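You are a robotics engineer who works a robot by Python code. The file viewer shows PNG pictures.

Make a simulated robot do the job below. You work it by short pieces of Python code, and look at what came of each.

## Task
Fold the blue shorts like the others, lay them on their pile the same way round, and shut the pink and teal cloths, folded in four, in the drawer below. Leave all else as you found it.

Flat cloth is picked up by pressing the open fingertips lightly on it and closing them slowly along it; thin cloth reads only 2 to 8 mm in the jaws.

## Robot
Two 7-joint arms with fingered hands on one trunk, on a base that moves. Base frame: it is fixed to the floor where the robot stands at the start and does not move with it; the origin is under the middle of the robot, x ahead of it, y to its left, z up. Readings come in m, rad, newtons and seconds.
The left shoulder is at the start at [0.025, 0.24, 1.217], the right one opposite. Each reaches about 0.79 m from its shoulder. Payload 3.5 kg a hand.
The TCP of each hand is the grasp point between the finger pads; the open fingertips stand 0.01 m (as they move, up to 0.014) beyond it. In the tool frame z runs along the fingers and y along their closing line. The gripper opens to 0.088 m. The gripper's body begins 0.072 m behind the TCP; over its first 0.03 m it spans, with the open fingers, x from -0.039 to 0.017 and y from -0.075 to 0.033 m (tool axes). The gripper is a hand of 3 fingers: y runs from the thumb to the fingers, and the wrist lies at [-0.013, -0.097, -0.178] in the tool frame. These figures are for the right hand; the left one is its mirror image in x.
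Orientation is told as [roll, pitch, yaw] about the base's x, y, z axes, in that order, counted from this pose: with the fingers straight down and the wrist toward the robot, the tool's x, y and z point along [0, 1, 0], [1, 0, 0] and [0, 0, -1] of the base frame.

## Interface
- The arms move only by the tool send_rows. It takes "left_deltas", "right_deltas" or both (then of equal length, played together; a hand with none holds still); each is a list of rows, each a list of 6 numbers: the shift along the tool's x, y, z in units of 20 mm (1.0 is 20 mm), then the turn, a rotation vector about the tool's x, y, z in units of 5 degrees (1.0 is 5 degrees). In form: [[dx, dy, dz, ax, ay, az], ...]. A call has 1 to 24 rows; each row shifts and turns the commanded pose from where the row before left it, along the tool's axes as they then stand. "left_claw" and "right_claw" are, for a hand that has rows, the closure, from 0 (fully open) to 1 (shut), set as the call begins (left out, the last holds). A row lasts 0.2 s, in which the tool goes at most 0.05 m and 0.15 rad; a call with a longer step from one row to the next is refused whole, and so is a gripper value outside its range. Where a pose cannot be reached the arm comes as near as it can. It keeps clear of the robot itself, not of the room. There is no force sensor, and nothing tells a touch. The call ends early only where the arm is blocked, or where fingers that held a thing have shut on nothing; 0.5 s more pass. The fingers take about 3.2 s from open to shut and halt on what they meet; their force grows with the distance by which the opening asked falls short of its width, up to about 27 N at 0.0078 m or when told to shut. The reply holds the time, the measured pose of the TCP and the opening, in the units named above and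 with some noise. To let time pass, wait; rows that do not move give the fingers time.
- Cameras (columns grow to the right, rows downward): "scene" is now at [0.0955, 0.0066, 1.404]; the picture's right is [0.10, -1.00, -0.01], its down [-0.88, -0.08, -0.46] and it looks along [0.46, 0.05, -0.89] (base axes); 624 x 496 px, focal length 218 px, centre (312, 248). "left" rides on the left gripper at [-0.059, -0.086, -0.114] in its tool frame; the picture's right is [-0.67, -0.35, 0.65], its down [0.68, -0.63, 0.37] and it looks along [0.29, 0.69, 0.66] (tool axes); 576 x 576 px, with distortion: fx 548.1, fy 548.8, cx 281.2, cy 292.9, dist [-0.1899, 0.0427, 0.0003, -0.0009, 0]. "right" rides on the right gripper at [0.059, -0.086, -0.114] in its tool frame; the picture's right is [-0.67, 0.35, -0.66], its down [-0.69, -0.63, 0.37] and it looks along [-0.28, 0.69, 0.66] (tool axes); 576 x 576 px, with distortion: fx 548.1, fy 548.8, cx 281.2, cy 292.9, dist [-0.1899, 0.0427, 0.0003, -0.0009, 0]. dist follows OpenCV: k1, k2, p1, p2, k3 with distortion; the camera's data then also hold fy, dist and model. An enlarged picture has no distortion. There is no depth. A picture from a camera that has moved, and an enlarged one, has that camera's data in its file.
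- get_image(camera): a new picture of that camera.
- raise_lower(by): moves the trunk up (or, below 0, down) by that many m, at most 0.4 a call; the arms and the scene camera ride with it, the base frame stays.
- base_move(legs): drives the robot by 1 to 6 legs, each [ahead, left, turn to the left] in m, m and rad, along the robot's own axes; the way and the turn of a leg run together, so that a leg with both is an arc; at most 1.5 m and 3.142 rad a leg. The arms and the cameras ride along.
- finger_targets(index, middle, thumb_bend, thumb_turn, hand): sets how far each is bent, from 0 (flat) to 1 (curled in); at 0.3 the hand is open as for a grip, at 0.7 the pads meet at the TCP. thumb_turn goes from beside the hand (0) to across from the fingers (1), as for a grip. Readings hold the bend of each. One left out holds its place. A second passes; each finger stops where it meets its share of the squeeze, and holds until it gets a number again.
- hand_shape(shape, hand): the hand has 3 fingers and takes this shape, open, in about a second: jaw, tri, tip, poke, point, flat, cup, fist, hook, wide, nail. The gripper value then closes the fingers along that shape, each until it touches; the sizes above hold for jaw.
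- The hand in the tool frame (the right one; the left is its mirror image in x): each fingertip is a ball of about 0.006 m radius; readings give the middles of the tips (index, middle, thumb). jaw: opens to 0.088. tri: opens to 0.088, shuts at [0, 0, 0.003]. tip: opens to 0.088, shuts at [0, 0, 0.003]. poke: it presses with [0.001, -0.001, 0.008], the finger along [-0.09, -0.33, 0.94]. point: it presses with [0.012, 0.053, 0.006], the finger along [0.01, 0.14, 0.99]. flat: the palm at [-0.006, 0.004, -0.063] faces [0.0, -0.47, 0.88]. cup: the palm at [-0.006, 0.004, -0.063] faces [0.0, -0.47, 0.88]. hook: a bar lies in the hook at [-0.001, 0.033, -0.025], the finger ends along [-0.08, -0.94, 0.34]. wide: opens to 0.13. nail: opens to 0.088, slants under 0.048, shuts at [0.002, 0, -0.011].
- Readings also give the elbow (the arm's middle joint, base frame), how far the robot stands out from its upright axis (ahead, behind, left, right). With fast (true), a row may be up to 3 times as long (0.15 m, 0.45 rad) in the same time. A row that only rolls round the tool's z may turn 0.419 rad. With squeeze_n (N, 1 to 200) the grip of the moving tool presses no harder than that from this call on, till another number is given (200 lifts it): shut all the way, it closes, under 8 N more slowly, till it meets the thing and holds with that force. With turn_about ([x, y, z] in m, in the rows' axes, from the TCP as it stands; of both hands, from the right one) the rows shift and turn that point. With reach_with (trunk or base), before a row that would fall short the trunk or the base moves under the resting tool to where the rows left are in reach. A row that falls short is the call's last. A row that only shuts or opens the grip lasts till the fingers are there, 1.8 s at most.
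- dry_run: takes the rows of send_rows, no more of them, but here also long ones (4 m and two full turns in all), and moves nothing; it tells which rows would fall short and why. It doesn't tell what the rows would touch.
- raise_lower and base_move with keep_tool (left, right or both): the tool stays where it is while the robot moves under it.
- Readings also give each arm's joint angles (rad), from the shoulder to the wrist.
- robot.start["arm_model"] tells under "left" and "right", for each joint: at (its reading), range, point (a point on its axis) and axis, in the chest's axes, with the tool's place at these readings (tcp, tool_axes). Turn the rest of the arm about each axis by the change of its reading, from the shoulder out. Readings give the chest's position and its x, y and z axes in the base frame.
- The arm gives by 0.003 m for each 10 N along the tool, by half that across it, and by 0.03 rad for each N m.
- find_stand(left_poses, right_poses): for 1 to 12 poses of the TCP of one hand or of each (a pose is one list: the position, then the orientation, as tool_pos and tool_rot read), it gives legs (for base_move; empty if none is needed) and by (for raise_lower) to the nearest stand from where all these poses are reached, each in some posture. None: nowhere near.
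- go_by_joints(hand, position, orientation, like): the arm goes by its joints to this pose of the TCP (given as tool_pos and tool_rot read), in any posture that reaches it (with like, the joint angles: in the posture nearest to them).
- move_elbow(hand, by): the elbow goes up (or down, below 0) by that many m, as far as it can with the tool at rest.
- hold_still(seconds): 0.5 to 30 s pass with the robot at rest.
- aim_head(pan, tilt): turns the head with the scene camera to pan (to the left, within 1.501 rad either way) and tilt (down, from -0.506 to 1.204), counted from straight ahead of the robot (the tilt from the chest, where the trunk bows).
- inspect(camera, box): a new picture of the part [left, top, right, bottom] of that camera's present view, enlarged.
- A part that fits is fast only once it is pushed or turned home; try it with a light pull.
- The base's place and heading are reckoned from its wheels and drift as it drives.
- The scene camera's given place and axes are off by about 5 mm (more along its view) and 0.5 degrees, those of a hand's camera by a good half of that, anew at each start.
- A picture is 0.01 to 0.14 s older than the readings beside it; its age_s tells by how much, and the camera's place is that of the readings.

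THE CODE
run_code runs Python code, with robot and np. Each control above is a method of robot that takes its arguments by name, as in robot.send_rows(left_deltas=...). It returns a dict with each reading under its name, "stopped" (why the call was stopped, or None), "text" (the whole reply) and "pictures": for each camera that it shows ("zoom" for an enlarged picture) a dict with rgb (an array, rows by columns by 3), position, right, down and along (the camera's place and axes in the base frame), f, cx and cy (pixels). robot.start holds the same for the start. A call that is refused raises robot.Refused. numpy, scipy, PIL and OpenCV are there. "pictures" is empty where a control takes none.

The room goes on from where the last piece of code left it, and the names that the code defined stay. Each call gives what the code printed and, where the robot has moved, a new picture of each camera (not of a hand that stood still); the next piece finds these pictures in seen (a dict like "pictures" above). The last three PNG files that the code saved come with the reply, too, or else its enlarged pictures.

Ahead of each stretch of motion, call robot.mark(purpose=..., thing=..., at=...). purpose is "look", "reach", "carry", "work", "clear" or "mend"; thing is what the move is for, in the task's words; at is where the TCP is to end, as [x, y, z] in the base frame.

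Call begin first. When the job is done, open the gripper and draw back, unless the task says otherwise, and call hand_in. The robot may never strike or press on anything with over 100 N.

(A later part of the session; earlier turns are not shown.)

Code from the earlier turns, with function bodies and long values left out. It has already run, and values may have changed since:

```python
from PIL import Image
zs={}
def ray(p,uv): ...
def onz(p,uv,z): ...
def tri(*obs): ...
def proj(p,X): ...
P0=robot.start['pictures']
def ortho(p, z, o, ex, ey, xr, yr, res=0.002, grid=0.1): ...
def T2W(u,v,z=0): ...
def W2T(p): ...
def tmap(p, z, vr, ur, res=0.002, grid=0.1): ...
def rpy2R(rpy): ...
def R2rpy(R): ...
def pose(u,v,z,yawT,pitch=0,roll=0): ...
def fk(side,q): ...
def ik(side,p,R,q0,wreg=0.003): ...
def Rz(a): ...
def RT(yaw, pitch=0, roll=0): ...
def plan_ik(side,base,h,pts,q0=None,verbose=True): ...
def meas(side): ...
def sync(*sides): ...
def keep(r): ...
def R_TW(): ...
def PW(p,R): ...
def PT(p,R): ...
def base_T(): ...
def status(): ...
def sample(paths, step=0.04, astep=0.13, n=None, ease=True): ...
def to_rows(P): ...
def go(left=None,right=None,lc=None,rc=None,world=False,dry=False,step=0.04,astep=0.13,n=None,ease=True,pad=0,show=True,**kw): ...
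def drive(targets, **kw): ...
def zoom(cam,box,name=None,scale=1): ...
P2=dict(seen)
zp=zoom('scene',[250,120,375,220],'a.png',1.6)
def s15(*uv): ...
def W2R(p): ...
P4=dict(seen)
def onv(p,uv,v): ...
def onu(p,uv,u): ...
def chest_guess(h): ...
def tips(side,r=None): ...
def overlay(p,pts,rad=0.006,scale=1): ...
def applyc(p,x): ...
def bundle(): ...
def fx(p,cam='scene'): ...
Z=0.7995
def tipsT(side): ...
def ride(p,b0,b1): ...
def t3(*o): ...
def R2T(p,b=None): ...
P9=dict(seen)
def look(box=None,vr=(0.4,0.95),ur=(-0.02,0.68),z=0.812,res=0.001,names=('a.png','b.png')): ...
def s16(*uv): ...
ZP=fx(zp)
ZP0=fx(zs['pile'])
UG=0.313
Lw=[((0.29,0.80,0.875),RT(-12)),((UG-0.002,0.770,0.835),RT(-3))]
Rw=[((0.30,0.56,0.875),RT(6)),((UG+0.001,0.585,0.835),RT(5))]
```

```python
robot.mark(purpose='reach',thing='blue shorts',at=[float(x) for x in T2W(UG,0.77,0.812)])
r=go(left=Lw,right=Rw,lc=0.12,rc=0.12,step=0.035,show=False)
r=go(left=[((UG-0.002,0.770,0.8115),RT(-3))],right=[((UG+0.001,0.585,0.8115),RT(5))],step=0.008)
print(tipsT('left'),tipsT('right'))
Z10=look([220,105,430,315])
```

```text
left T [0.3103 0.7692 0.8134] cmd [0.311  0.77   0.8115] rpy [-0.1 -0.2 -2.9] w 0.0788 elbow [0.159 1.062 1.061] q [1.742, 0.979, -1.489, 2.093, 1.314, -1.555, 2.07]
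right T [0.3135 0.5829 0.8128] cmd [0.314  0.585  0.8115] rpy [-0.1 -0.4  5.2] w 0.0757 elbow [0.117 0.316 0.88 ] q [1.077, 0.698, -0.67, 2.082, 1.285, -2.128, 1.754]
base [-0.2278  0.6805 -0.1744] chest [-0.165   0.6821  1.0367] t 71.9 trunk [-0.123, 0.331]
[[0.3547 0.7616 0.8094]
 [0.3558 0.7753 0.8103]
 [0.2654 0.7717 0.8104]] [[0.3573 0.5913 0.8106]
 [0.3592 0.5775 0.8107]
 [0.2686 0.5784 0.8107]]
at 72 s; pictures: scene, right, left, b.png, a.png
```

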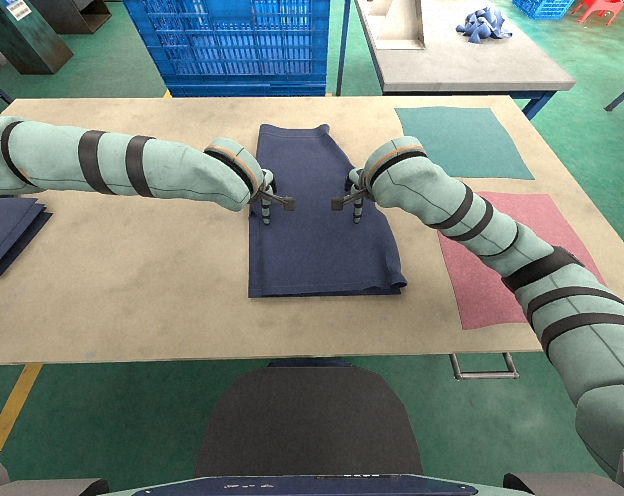

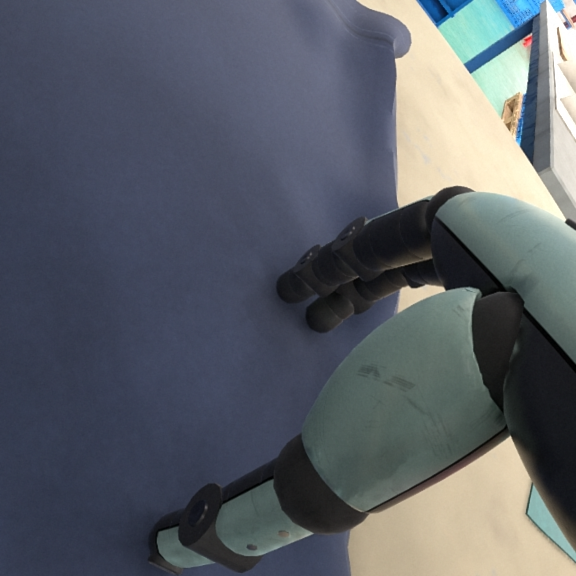

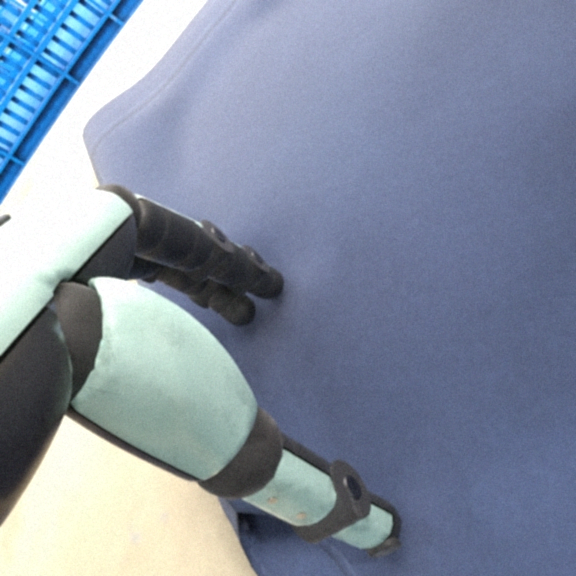

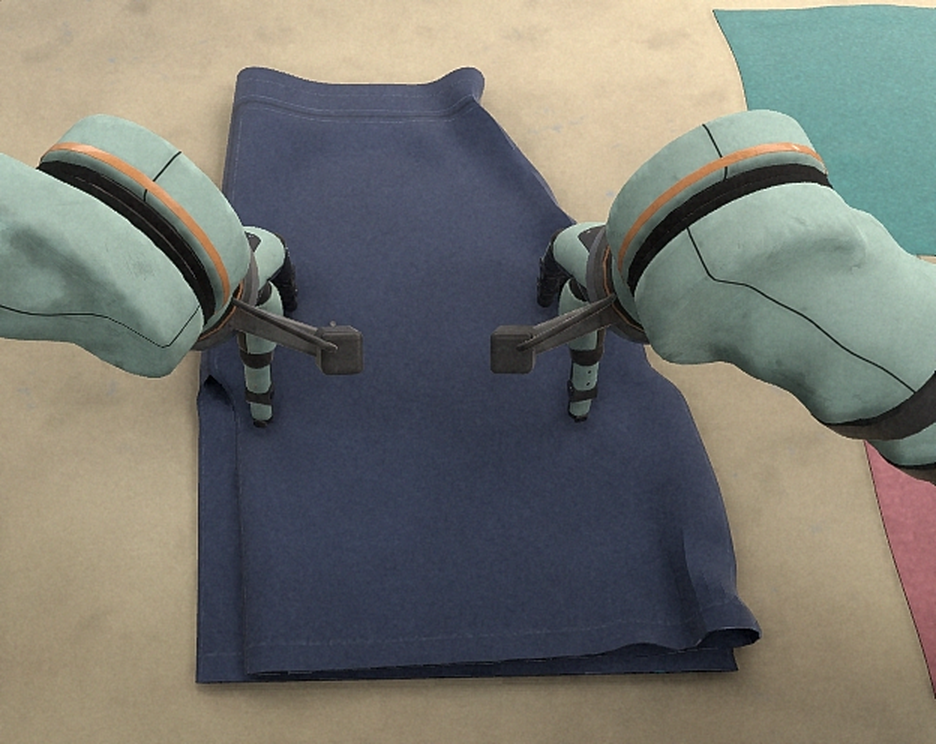

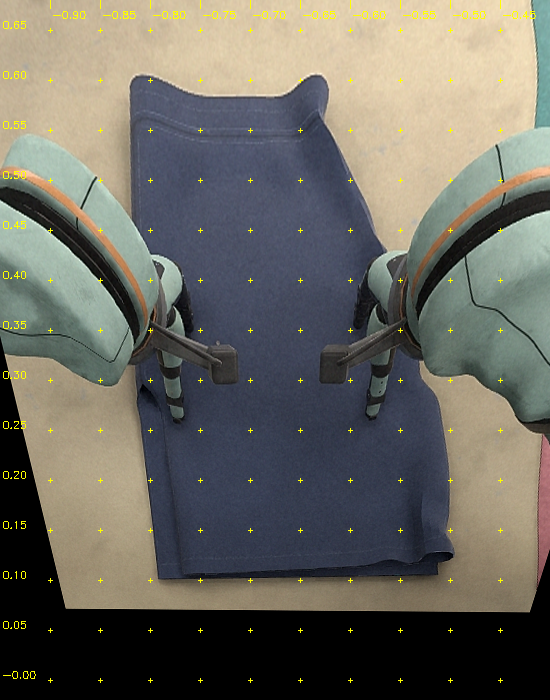

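```python
robot.mark(purpose='work',thing='blue shorts',at=[float(x) for x in T2W(UG,0.77,0.811)])
r=go(left=[((UG-0.002,0.770,0.8105),RT(-3))],right=[((UG+0.001,0.585,0.8105),RT(5))],n=1,pad=15,lc=1.0,rc=1.0)
print(r['left_fingertips'],r['right_fingertips'])
Z11=look([220,105,430,315])
```

```text
left T [0.312  0.7689 0.8145] cmd [0.311  0.77   0.8105] rpy [-0.1 -0.2 -2.9] w 0.0073 elbow [0.16  1.061 1.061] q [1.744, 0.979, -1.487, 2.086, 1.319, -1.55, 2.061]
right T [0.3142 0.5833 0.8138] cmd [0.314  0.585  0.8105] rpy [ 0.  -0.3  5.2] w 0.0037 elbow [0.119 0.316 0.881] q [1.08, 0.696, -0.668, 2.077, 1.288, -2.128, 1.754]
base [-0.2278  0.6805 -0.1744] chest [-0.1654  0.682   1.0366] t 75.5 trunk [-0.123, 0.331]
[[-0.0043, 0.0062, 0.0044], [0.0091, 0.0036, 0.0045], [0.0006, -0.0205, 0.003]] [[0.0055, 0.0011, 0.0031], [-0.0092, 0.0044, 0.0044], [-0.0007, -0.0201, 0.0034]]
at 75 s; pictures: scene, right, left, b.png, a.png
```

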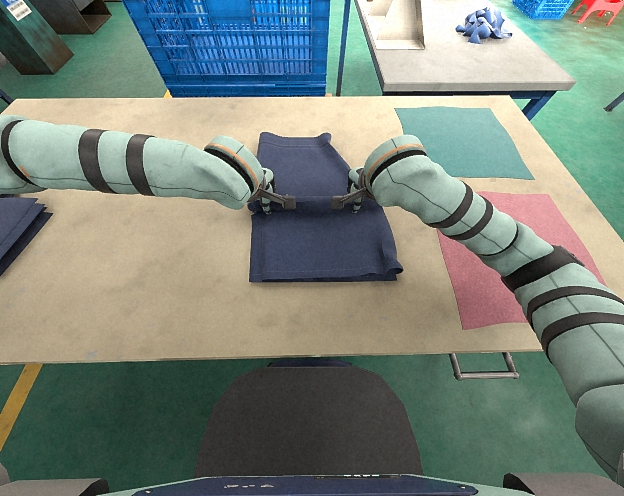

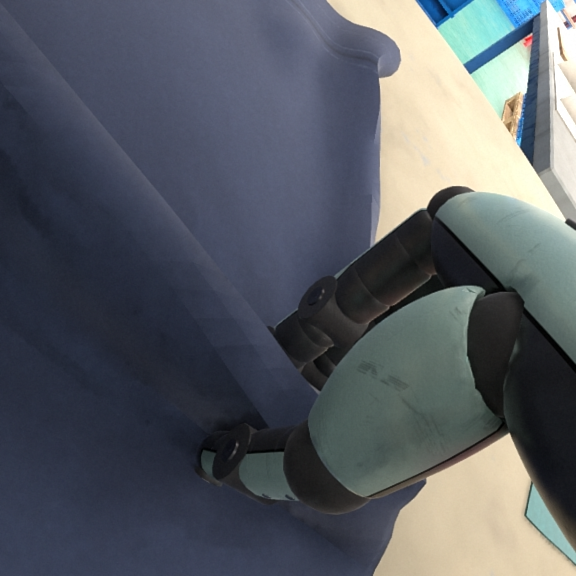

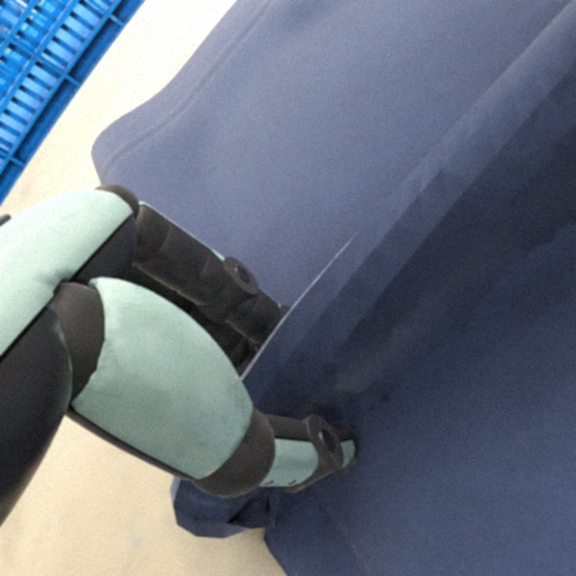

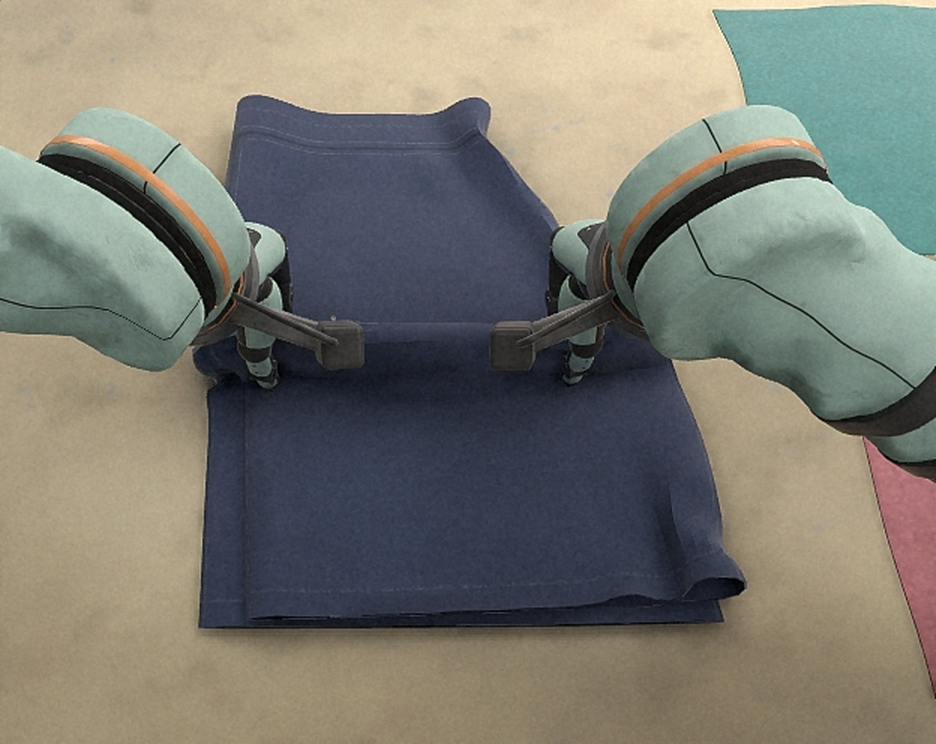

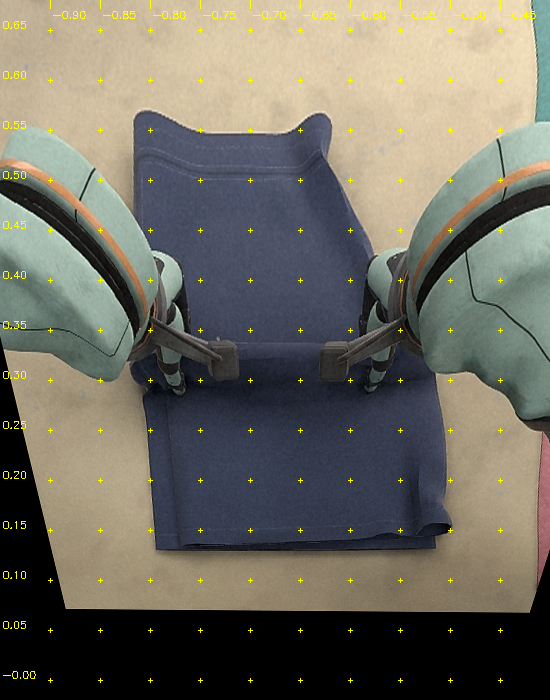

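```python
robot.mark(purpose='carry',thing='blue shorts',at=[float(x) for x in T2W(UG,0.77,1.10)])
r=go(left=[((UG+0.005,0.770,0.935),RT(-3,-8))],right=[((UG+0.008,0.585,0.935),RT(5,-8))],step=0.018)
if not r['stopped'] and r['left_width']>0.001:
    r=keep(robot.raise_lower(by=0.17));sync();status()
```

```text
left T [0.3183 0.7692 0.9355] cmd [0.318 0.77  0.935] rpy [ 0.2 -8.  -3.1] w 0.0 elbow [0.141 1.069 1.13 ] q [1.979, 1.082, -1.403, 2.157, 1.522, -1.66, 2.061]
right T [0.3214 0.5834 0.9348] cmd [0.321 0.585 0.935] rpy [-0.1 -7.8  4.9] w 0.0 elbow [0.154 0.316 0.956] q [1.34, 0.777, -0.602, 2.142, 1.588, -2.342, 1.955]
base [-0.2278  0.6805 -0.1744] chest [-0.1635  0.682   1.0364] t 77.6 trunk [-0.123, 0.331]
at 78 s; pictures: scene, right, left
```

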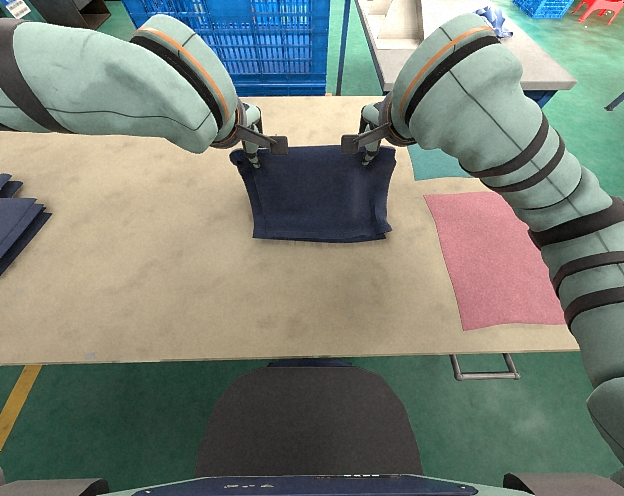

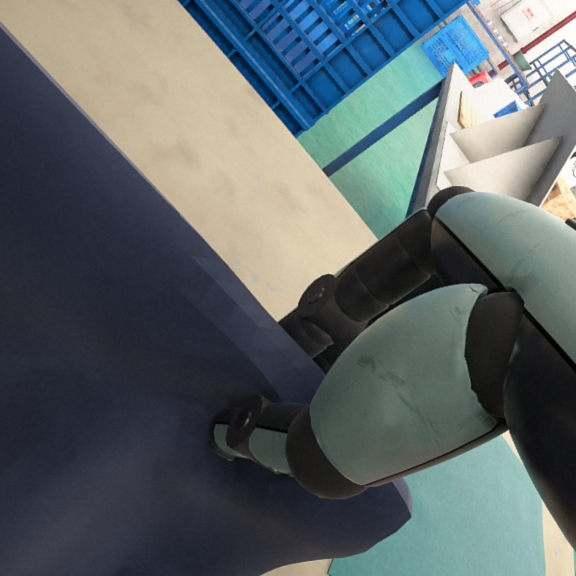

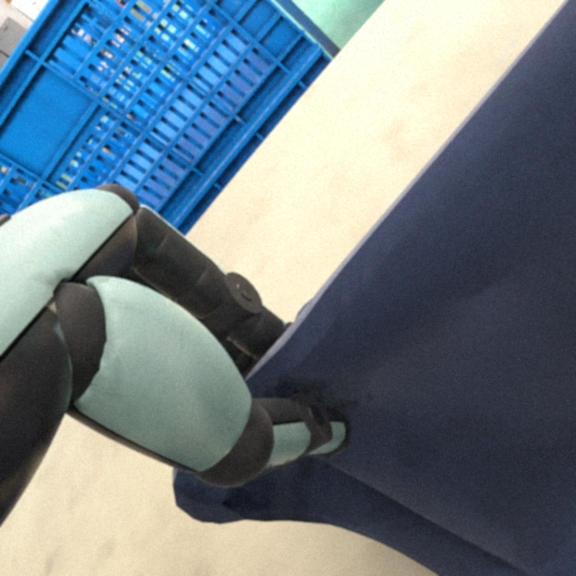

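```python
zh1=zoom('scene',[205,120,425,260],'b.png',1.5)
r=keep(robot.raise_lower(by=0.17));sync();status()
print(r['left_fingertips'],r['right_fingertips'])
```

```text
left T [0.3194 0.7692 1.1033] cmd [0.3194 0.7692 1.1033] rpy [ 0.2 -7.7 -3.1] w 0.0 elbow [0.093 1.055 1.277] q [1.604, 0.916, -1.297, 1.888, 1.407, -1.576, 1.831]
right T [0.3223 0.5836 1.1033] cmd [0.3223 0.5836 1.1033] rpy [-0.2 -8.1  4.9] w 0.0 elbow [0.092 0.303 1.199] q [1.311, 0.833, -0.918, 1.892, 1.363, -1.808, 1.696]
base [-0.2278  0.6804 -0.1744] chest [-0.2284  0.6819  1.2179] t 83.6 trunk [-0.293, 0.161]
[[-0.0055, -0.0014, 0.003], [0.0094, -0.0002, 0.0044], [0.0006, -0.016, 0.0028]] [[0.0063, 0.0008, 0.0028], [-0.0087, 0.002, 0.0045], [-0.0001, -0.0125, 0.003]]
at 84 s; pictures: scene, right, left, b.png
```

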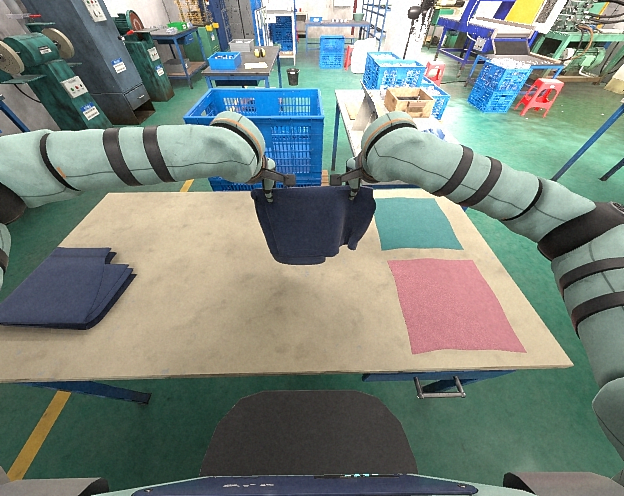

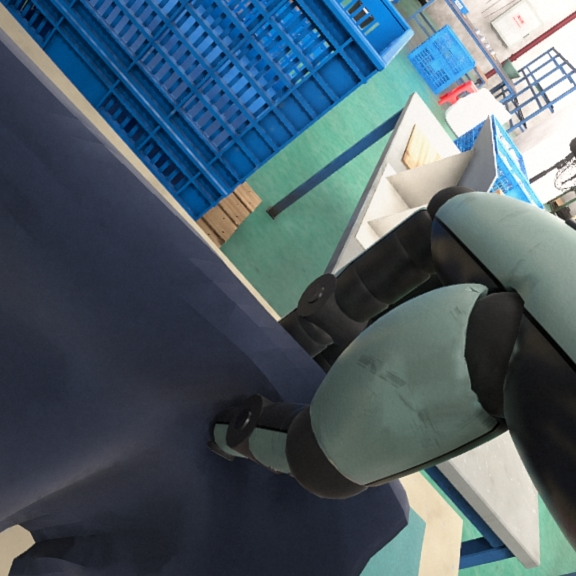

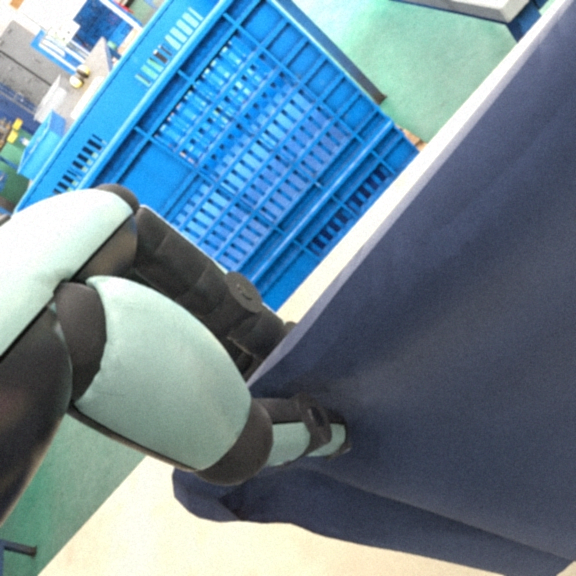

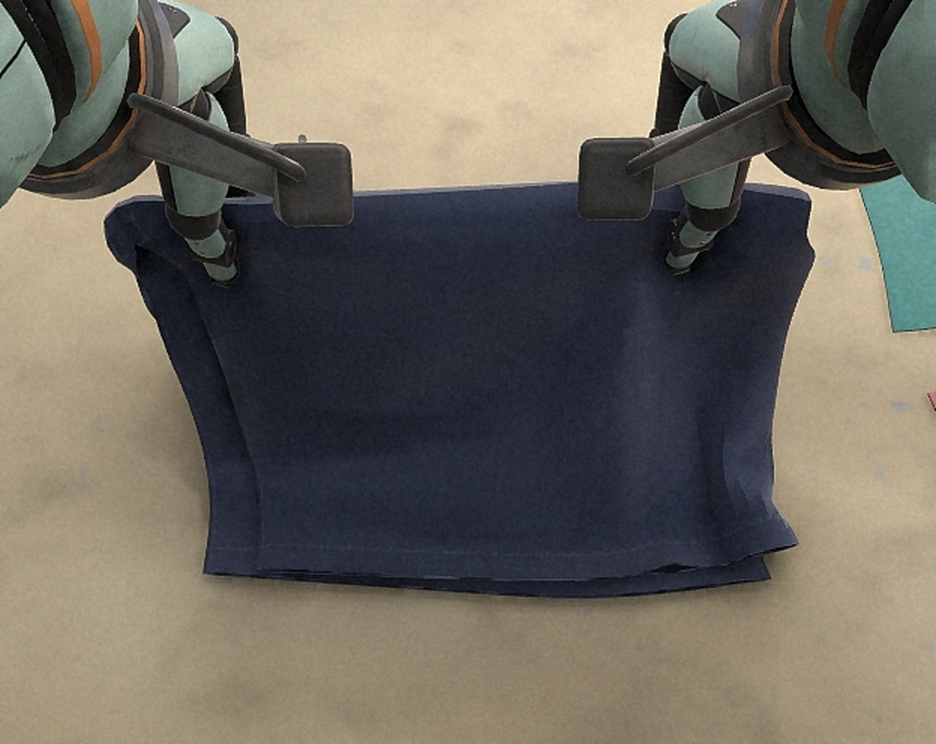

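```python
P10=dict(seen)
zh2=zoom('scene',[240,170,390,285],'a.png',1.5)
zp2=zoom('scene',[0,225,150,345],'b.png',1.5)
```

```text
at 87 s; pictures: a.png, b.png
```

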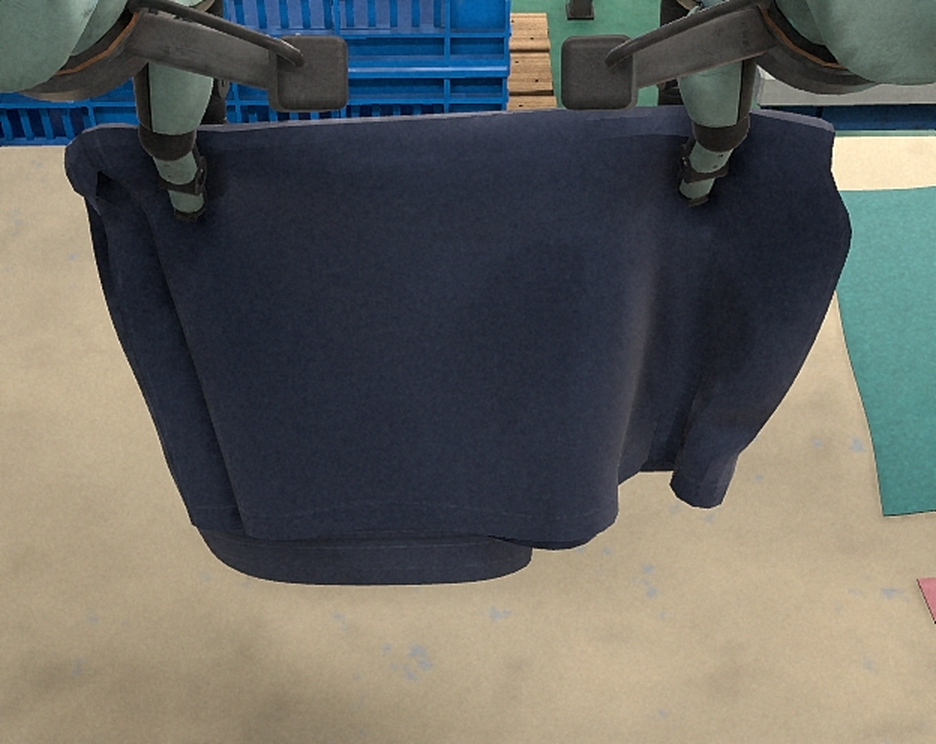

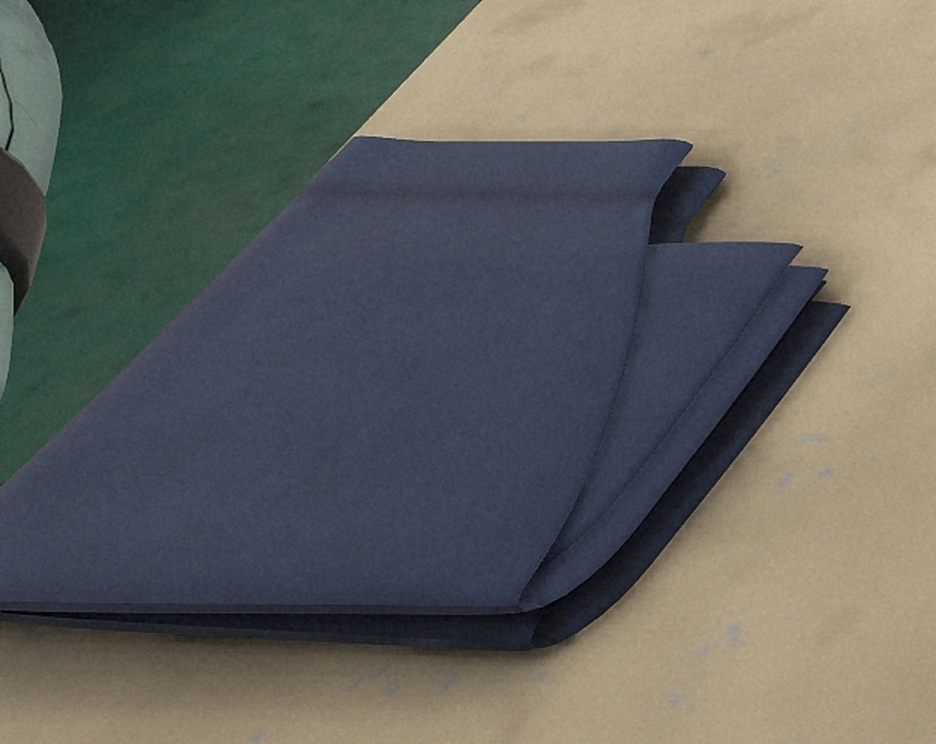

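```python
ZP2=fx(zp2)
a_=onz(ZP2,s15(850,306),0.805);b_=onz(ZP,s16(815,586),0.805);print(W2T(a_),W2T(b_))
ZPs=dict(ZP);ZPs['position']=ZP['position']+(a_-b_)
for n,p1,p2 in [('backleft',(541,93),(356,136)),('waistR',(787,301),(693,146)),('waistR low',(788,350),(726,173)),('hem1',(823,493),(803,246)),('hem2',(830,537),(828,269)),('frontR',(455,683),(519,604))]:
    print(n,t3((ZPs,s16(*p1)),(ZP2,s15(*p2))),W2T(onz(ZP2,s15(*p2),0.83)))
for z in (0.15,0.25,0.35):print('base front',z,W2R(onz(fx(P9['scene']),(310,358),z)),W2R(onz(fx(P9['scene']),(268,365),z)))
print('leg foot',W2T(onz(fx(P10['scene']),(146,398),0)))
print('front edge',[W2T(onz(fx(P10['scene']),uv,Z)) for uv in [(5,379),(300,372),(572,365)]])
print('hang: hem',onu(fx(zh2),s15(400,540),0.30),'waist',onu(fx(zh2),s15(380,583),0.33))
```

```text
[0.2952 1.2505 0.805 ] [0.3037 1.2492 0.805 ]
backleft (array([0.3919, 1.5549, 0.8347]), array([0.0011, 0.0011])) [0.3945 1.5605 0.83  ]
waistR (array([0.3888, 1.371 , 0.8283]), array([0.0011, 0.0011])) [0.386  1.3679 0.83  ]
waistR low (array([0.3811, 1.3587, 0.8128]), array([0.0007, 0.0007])) [0.3665 1.3387 0.83  ]
hem1 (array([0.3206, 1.2761, 0.8247]), array([0.0001, 0.0001])) [0.3167 1.2707 0.83  ]
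hem2 (array([0.3067, 1.257 , 0.8228]), array([0.0001, 0.0001])) [0.3018 1.2501 0.83  ]
frontR (array([0.1257, 1.2957, 0.8287]), array([0.0003, 0.0003])) [0.125  1.2942 0.83  ]
base front 0.15 [0.2361 0.0002 0.15  ] [0.2107 0.1792 0.15  ]
base front 0.25 [0.2354 0.0004 0.25  ] [0.2124 0.1624 0.25  ]
base front 0.35 [0.2346 0.0006 0.35  ] [0.214  0.1456 0.35  ]
leg foot [0.0339 1.5601 0.    ]
front edge [array([-0.0019,  1.425 ,  0.7995]), array([0.0058, 0.7053, 0.7995]), array([0.0145, 0.007 , 0.7995])]
hang: hem [0.3    0.6964 0.9011] waist [0.33   0.7092 0.8254]
at 87 s; pictures: none, as the robot has not moved
```

```python
zh3=fx(zoom('scene',[240,170,390,285],'a.png',1.5))
gl=fx(robot.get_image(camera='left')['pictures']['left'],'left');gr=fx(robot.get_image(camera='right')['pictures']['right'],'right')
def gam(a,g=0.55): return (255*(a/255.)**g).astype(np.uint8)
Image.fromarray(gam(np.hstack([gl['rgb'],gr['rgb']]))).save('b.png')
print(tipsT('left'),tipsT('right'))
```

```text
[[0.3181 0.7637 1.1001]
 [0.3203 0.7786 1.0989]
 [0.304  0.7706 1.0984]] [[0.3229 0.5899 1.1006]
 [0.3256 0.5751 1.0992]
 [0.3104 0.5825 1.0986]]
at 87 s; pictures: a.png, b.png
```

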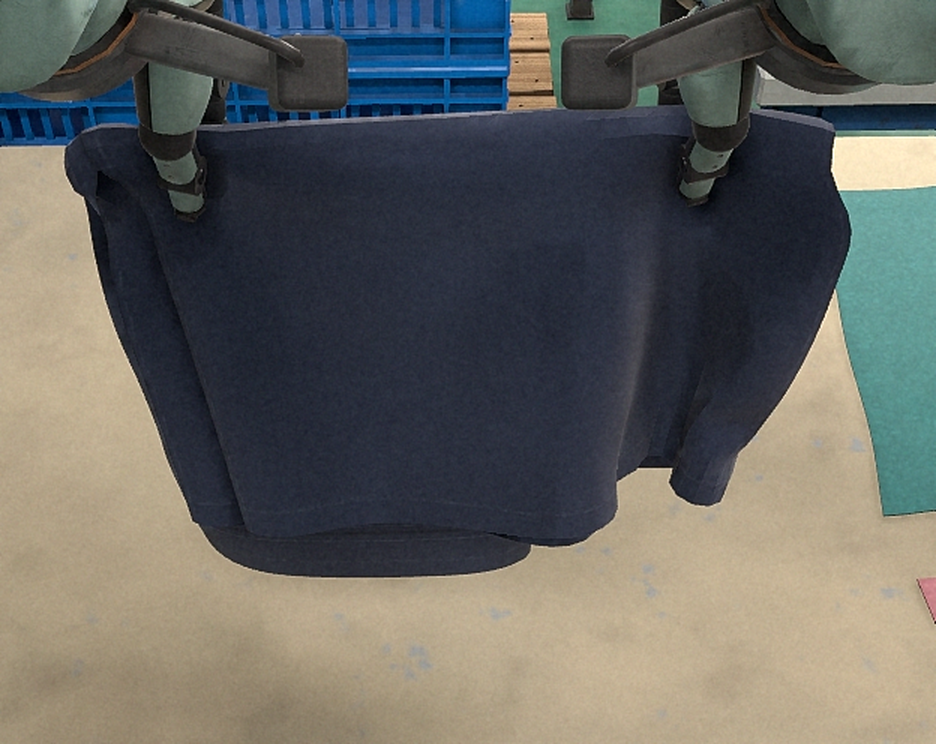

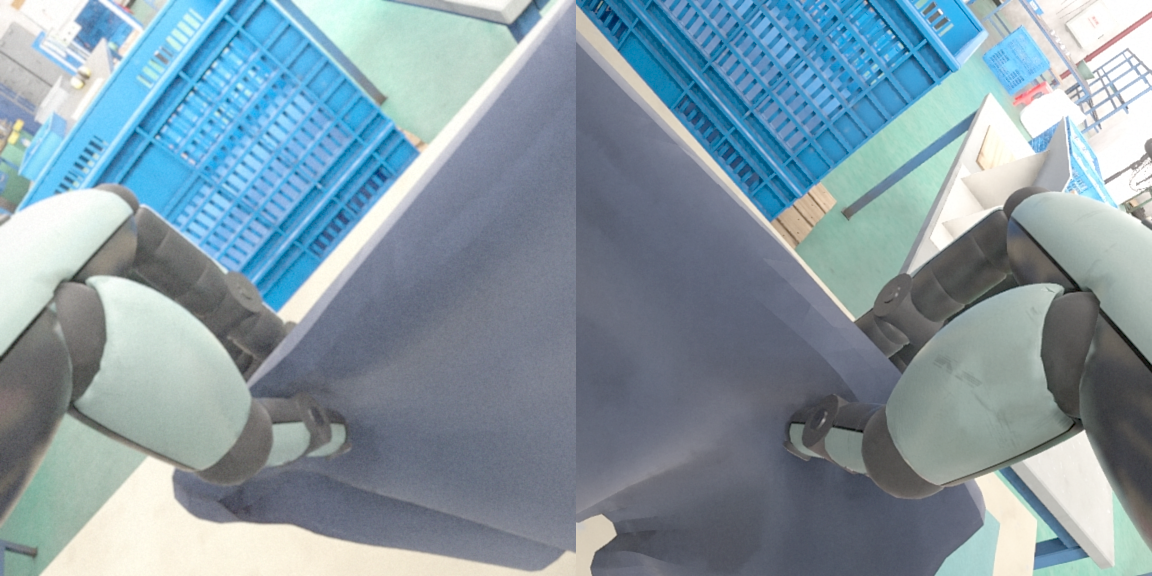

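```python
print('inner hem low',t3((gl,(548,570)),(zh3,s15(193,522))))
print('outer hem top',t3((gr,(14,560)),(zh3,s15(680,497))))
for n,uv in dict(waistL=(203,535),waistM=(380,575),waistR=(529,553)).items(): print(n,W2T(onz(zh3,s15(*uv),0.868)))
for n,uv in dict(hemL=(245,535),hemM=(400,524),hemB=(570,543),hemN=(650,468),hemO=(705,504)).items(): print(n,W2T(onz(zh3,s15(*uv),0.935)))
for n,uv in dict(ridgeL=(66,150),ridgeM=(430,112),ridgeR=(834,128)).items(): print(n,onu(zh3,s15(*uv),0.315))
```

```text
inner hem low (array([0.2939, 0.7889, 0.9222]), array([0.0037, 0.0037]))
outer hem top (array([0.3064, 0.5655, 0.9244]), array([0.0022, 0.0022]))
waistL [0.3299 0.7988 0.868 ]
waistM [0.3037 0.7072 0.868 ]
waistR [0.3171 0.6315 0.868 ]
hemL [0.2767 0.7654 0.935 ]
hemM [0.2827 0.6955 0.935 ]
hemB [0.2712 0.6187 0.935 ]
hemN [0.3158 0.5778 0.935 ]
hemO [0.2936 0.5547 0.935 ]
ridgeL [0.315  0.8148 1.1152]
ridgeM [0.315  0.6808 1.1313]
ridgeR [0.315  0.5334 1.1243]
at 87 s; pictures: none, as the robot has not moved
```

```python
robot.mark(purpose='carry',thing='blue shorts',at=[float(x) for x in T2W(0.42,1.513,1.10)])
r=drive([(-0.28,1.423,0)])
```

```text
legs [[-0.053  0.743  0.003]]
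left T [0.2686 1.5225 1.1049] cmd [0.2686 1.5225 1.1049] rpy [ 0.2 -7.8 -2.9] w 0.0 elbow [0.042 1.808 1.277] q [1.607, 0.918, -1.297, 1.892, 1.408, -1.578, 1.833]
right T [0.2722 1.3366 1.105 ] cmd [0.2722 1.3366 1.105 ] rpy [-0.1 -8.2  5.2] w 0.0 elbow [0.044 1.054 1.2  ] q [1.311, 0.836, -0.915, 1.895, 1.367, -1.808, 1.698]
base [-0.272   1.4305  0.284 ] chest [-0.2783  1.4331  1.2179] t 91.5 trunk [-0.293, 0.161]
at 92 s; pictures: scene, right, left
```

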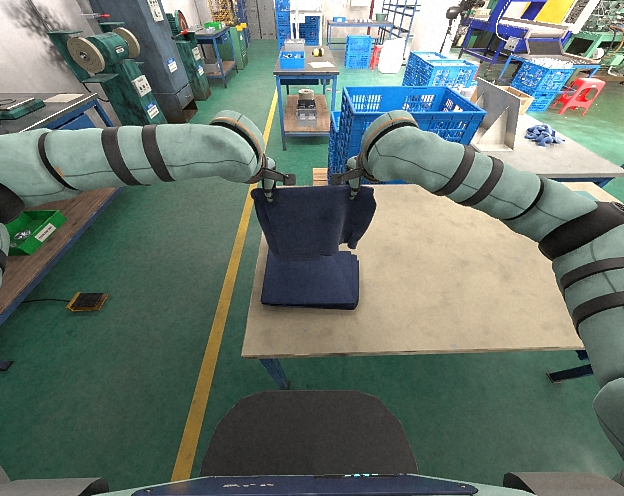

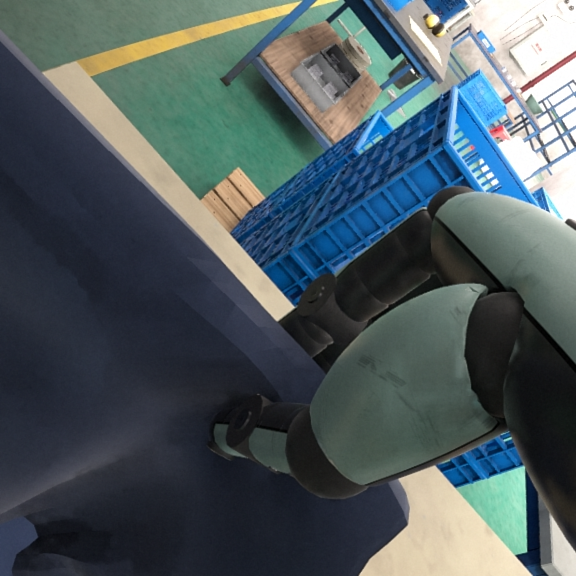

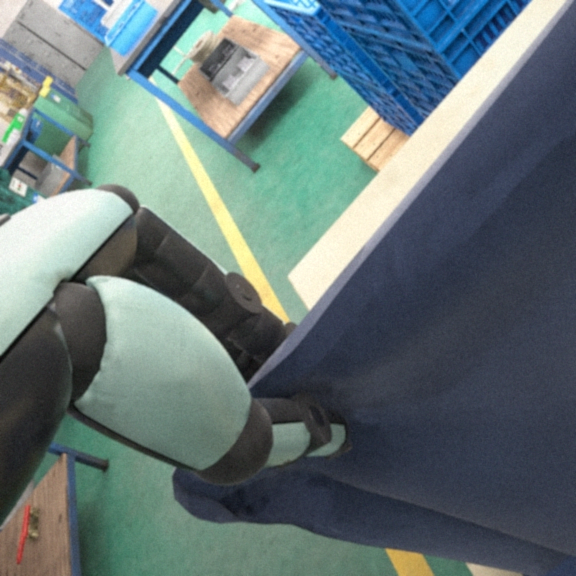

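```python
Z12=look([230,175,400,365],vr=(1.15,1.7),ur=(-0.02,0.55),z=0.83)
im=np.array(Image.open('a.png'));Image.fromarray(gam(im,0.7)).save('a.png')
print('front edge',[W2T(onz(fx(seen['scene']),uv,Z)) for uv in [(243,355),(580,347)]])
def lay(dv=0,du=0):
    pts=[(0.35,1.108,-14),(0.425,1.10,-22),(0.41,1.07,-23),(0.343,1.008,-26),(0.255,0.925,-32),(0.185,0.872,-37),(0.153,0.853,-40)]
    return [((u+du-0.001,1.516+dv,z),RT(0,p)) for u,z,p in pts],[((u+du+0.002,1.516-0.190+dv,z),RT(1,p)) for u,z,p in pts]
Lw,Rw=lay();r=go(left=Lw,right=Rw,dry=True)
```

```text
front edge [array([-0.0039,  1.6074,  0.7995]), array([0.0111, 0.7025, 0.7995])]
16 rows: every row is in reach
left fingertips at the last pose, as now bent (base frame): [[1.608, 0.744, 0.85], [1.62, 0.752, 0.85], [1.605, 0.757, 0.841]]
right fingertips at the last pose, as now bent (base frame): [[1.476, 0.624, 0.851], [1.466, 0.613, 0.85], [1.465, 0.627, 0.842]]
at 92 s; pictures: scene, b.png, a.png
```

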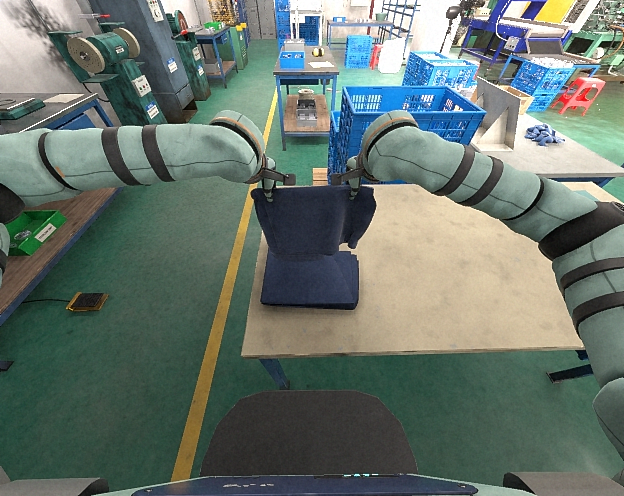

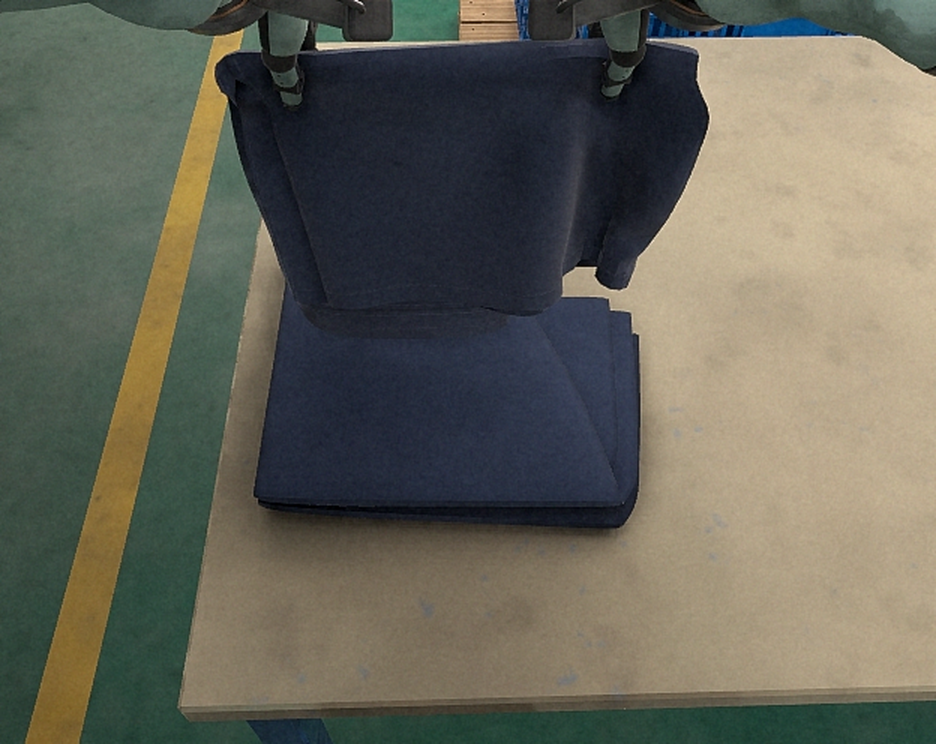

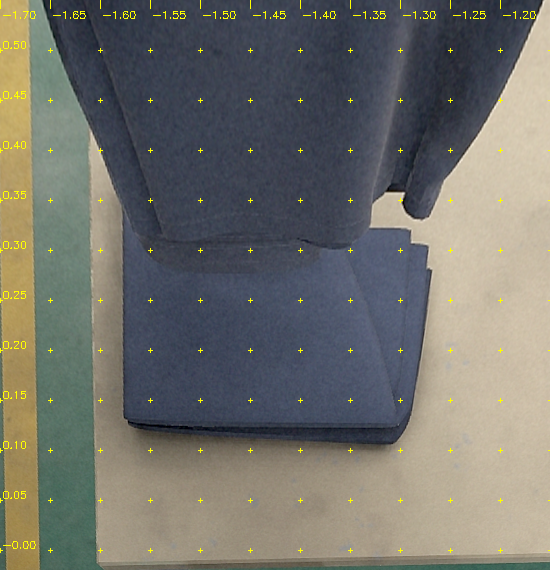

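```python
Lw,Rw=lay(dv=0.010)
robot.mark(purpose='carry',thing='blue shorts',at=[float(x) for x in T2W(*Lw[-1][0])])
mid=lambda A,f:(tuple(np.array(A[3][0])*(1-f)+np.array(A[4][0])*f),RT(0.5,-26-6*f))
r=go(left=Lw[:4]+[mid(Lw,0.3)],right=Rw[:4]+[mid(Rw,0.3)],step=0.016)
z13=zoom('scene',[230,175,400,330],'b.png',1.5);Image.fromarray(gam(np.array(Image.open('b.png')),0.7)).save('b.png')
```

```text
left T [0.316  1.5251 0.9835] cmd [0.3156 1.526  0.9831] rpy [ -0.1 -27.6   0.6] w 0.0 elbow [0.041 1.798 1.159] q [1.244, 0.757, -1.361, 1.794, 0.578, -1.487, 2.065]
right T [0.3186 1.3361 0.9833] cmd [0.3186 1.336  0.9831] rpy [  0.2 -27.5   0.4] w 0.0 elbow [0.016 1.066 1.092] q [0.983, 0.684, -1.023, 1.794, 0.478, -1.484, 1.765]
base [-0.272   1.4305  0.284 ] chest [-0.2785  1.4322  1.2173] t 97.4 trunk [-0.293, 0.161]
at 97 s; pictures: scene, right, left, b.png
```

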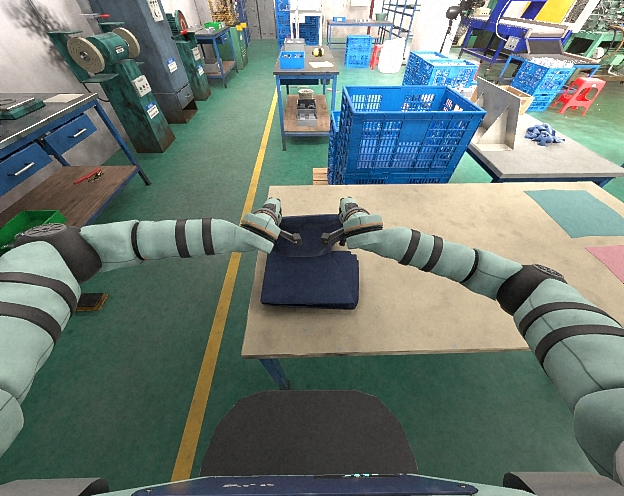

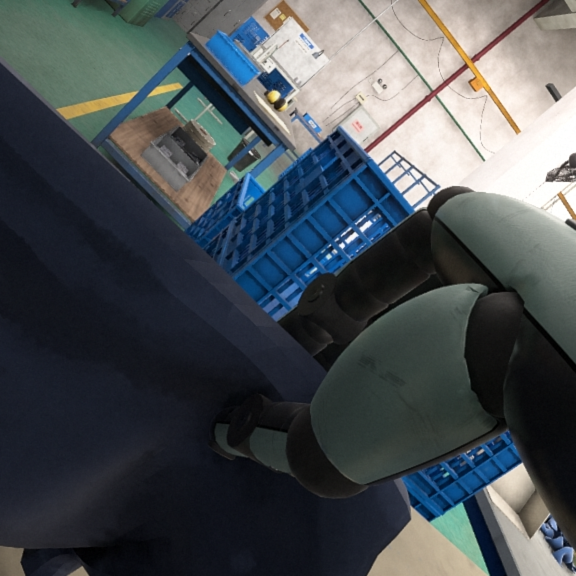

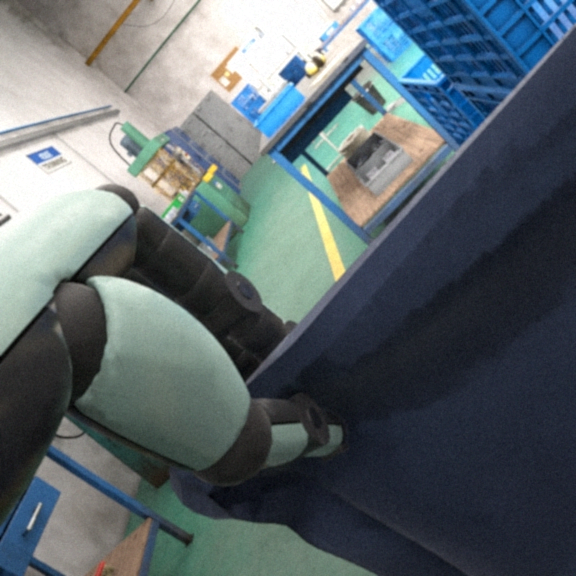

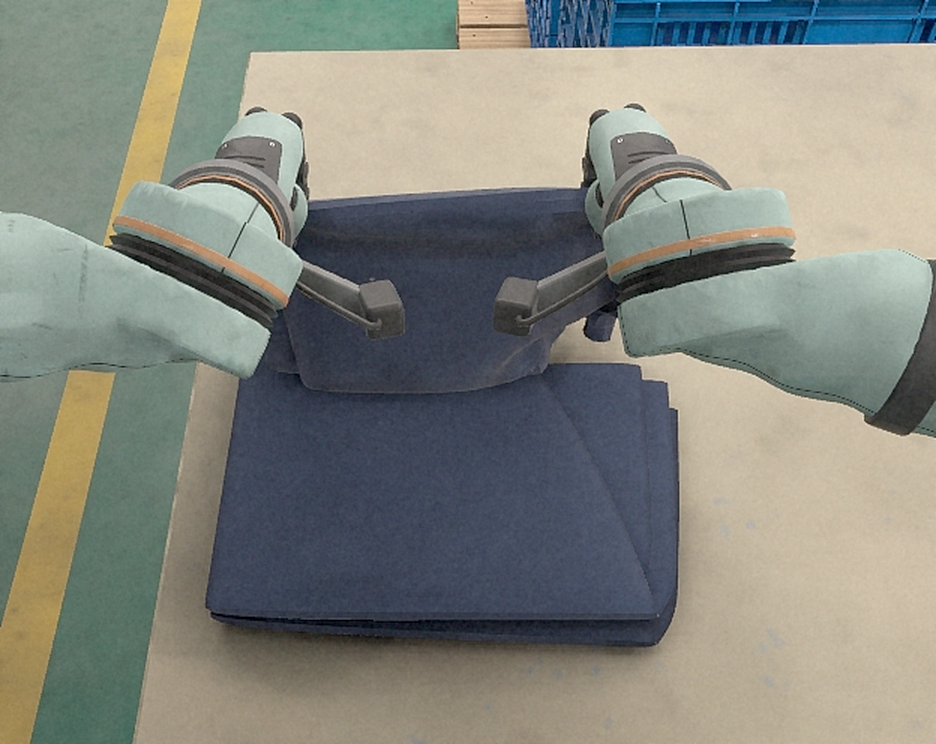

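```python
z14=zoom('scene',[262,215,362,275],'b.png',1.6);Image.fromarray(gam(np.array(Image.open('b.png')),0.55)).save('b.png')
zr_=zoom('right',[0,376,200,576]);zl_=zoom('left',[376,376,576,576]);Image.fromarray(gam(np.hstack([zl_['rgb'],zr_['rgb']]),0.5)).save('a.png')
```

```text
at 101 s; pictures: b.png, a.png
```

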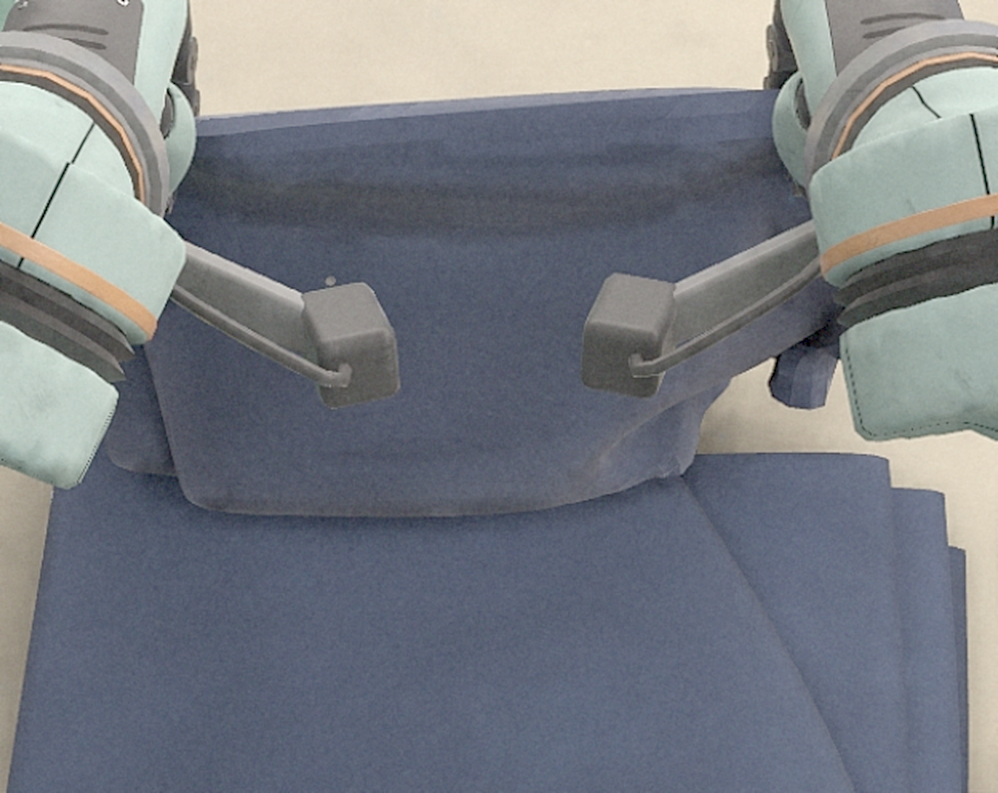

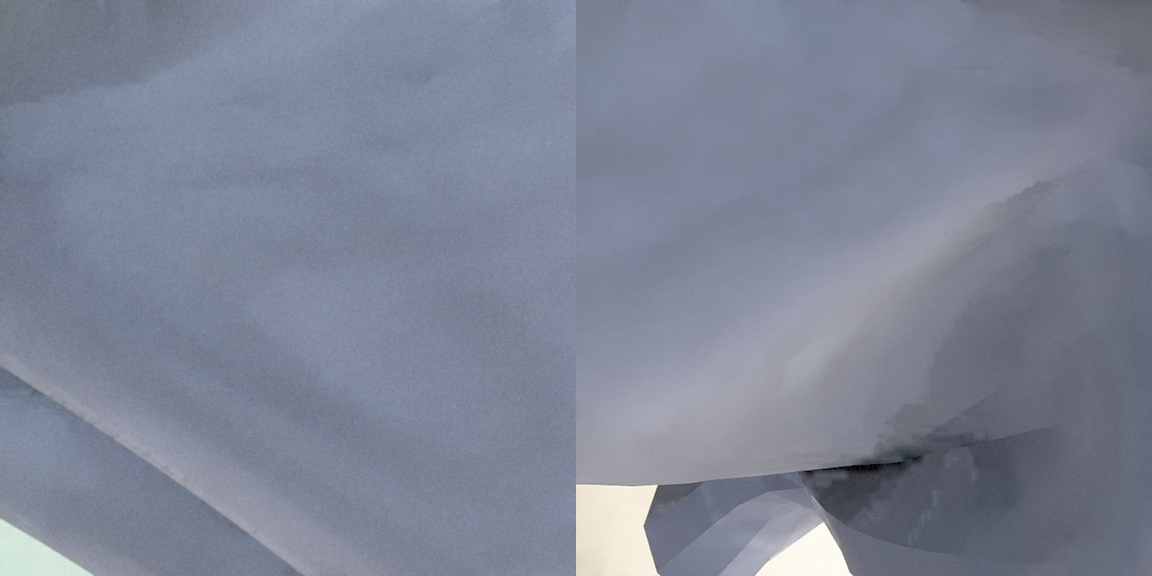

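```python
pts=[(0.245,0.935,-32),(0.185,0.882,-37),(0.152,0.855,-40)]
Lw=[((u-0.000,1.526,z),RT(0,p)) for u,z,p in pts];Rw=[((u-0.001,1.336,z),RT(0,p)) for u,z,p in pts]
r=go(left=Lw,right=Rw,step=0.014)
Z12=look([230,200,400,365],vr=(1.15,1.7),ur=(-0.02,0.55),z=0.84)
for n in 'ab':Image.fromarray(gam(np.array(Image.open(n+'.png')),0.7)).save(n+'.png')
```

```text
left T [0.152  1.5251 0.8563] cmd [0.152 1.526 0.855] rpy [ -0.3 -39.9   0.2] w 0.0 elbow [-0.04   1.808  1.028] q [0.768, 0.656, -1.581, 1.981, -0.044, -1.909, 2.461]
right T [0.1505 1.3363 0.8556] cmd [0.151 1.336 0.855] rpy [  0.2 -39.9  -0. ] w 0.0 elbow [-0.094  1.048  0.991] q [0.524, 0.646, -1.326, 1.99, -0.274, -1.686, 2.175]
base [-0.2719  1.4306  0.284 ] chest [-0.28    1.4321  1.2176] t 104.9 trunk [-0.293, 0.161]
at 105 s; pictures: scene, right, left, a.png, b.png
```

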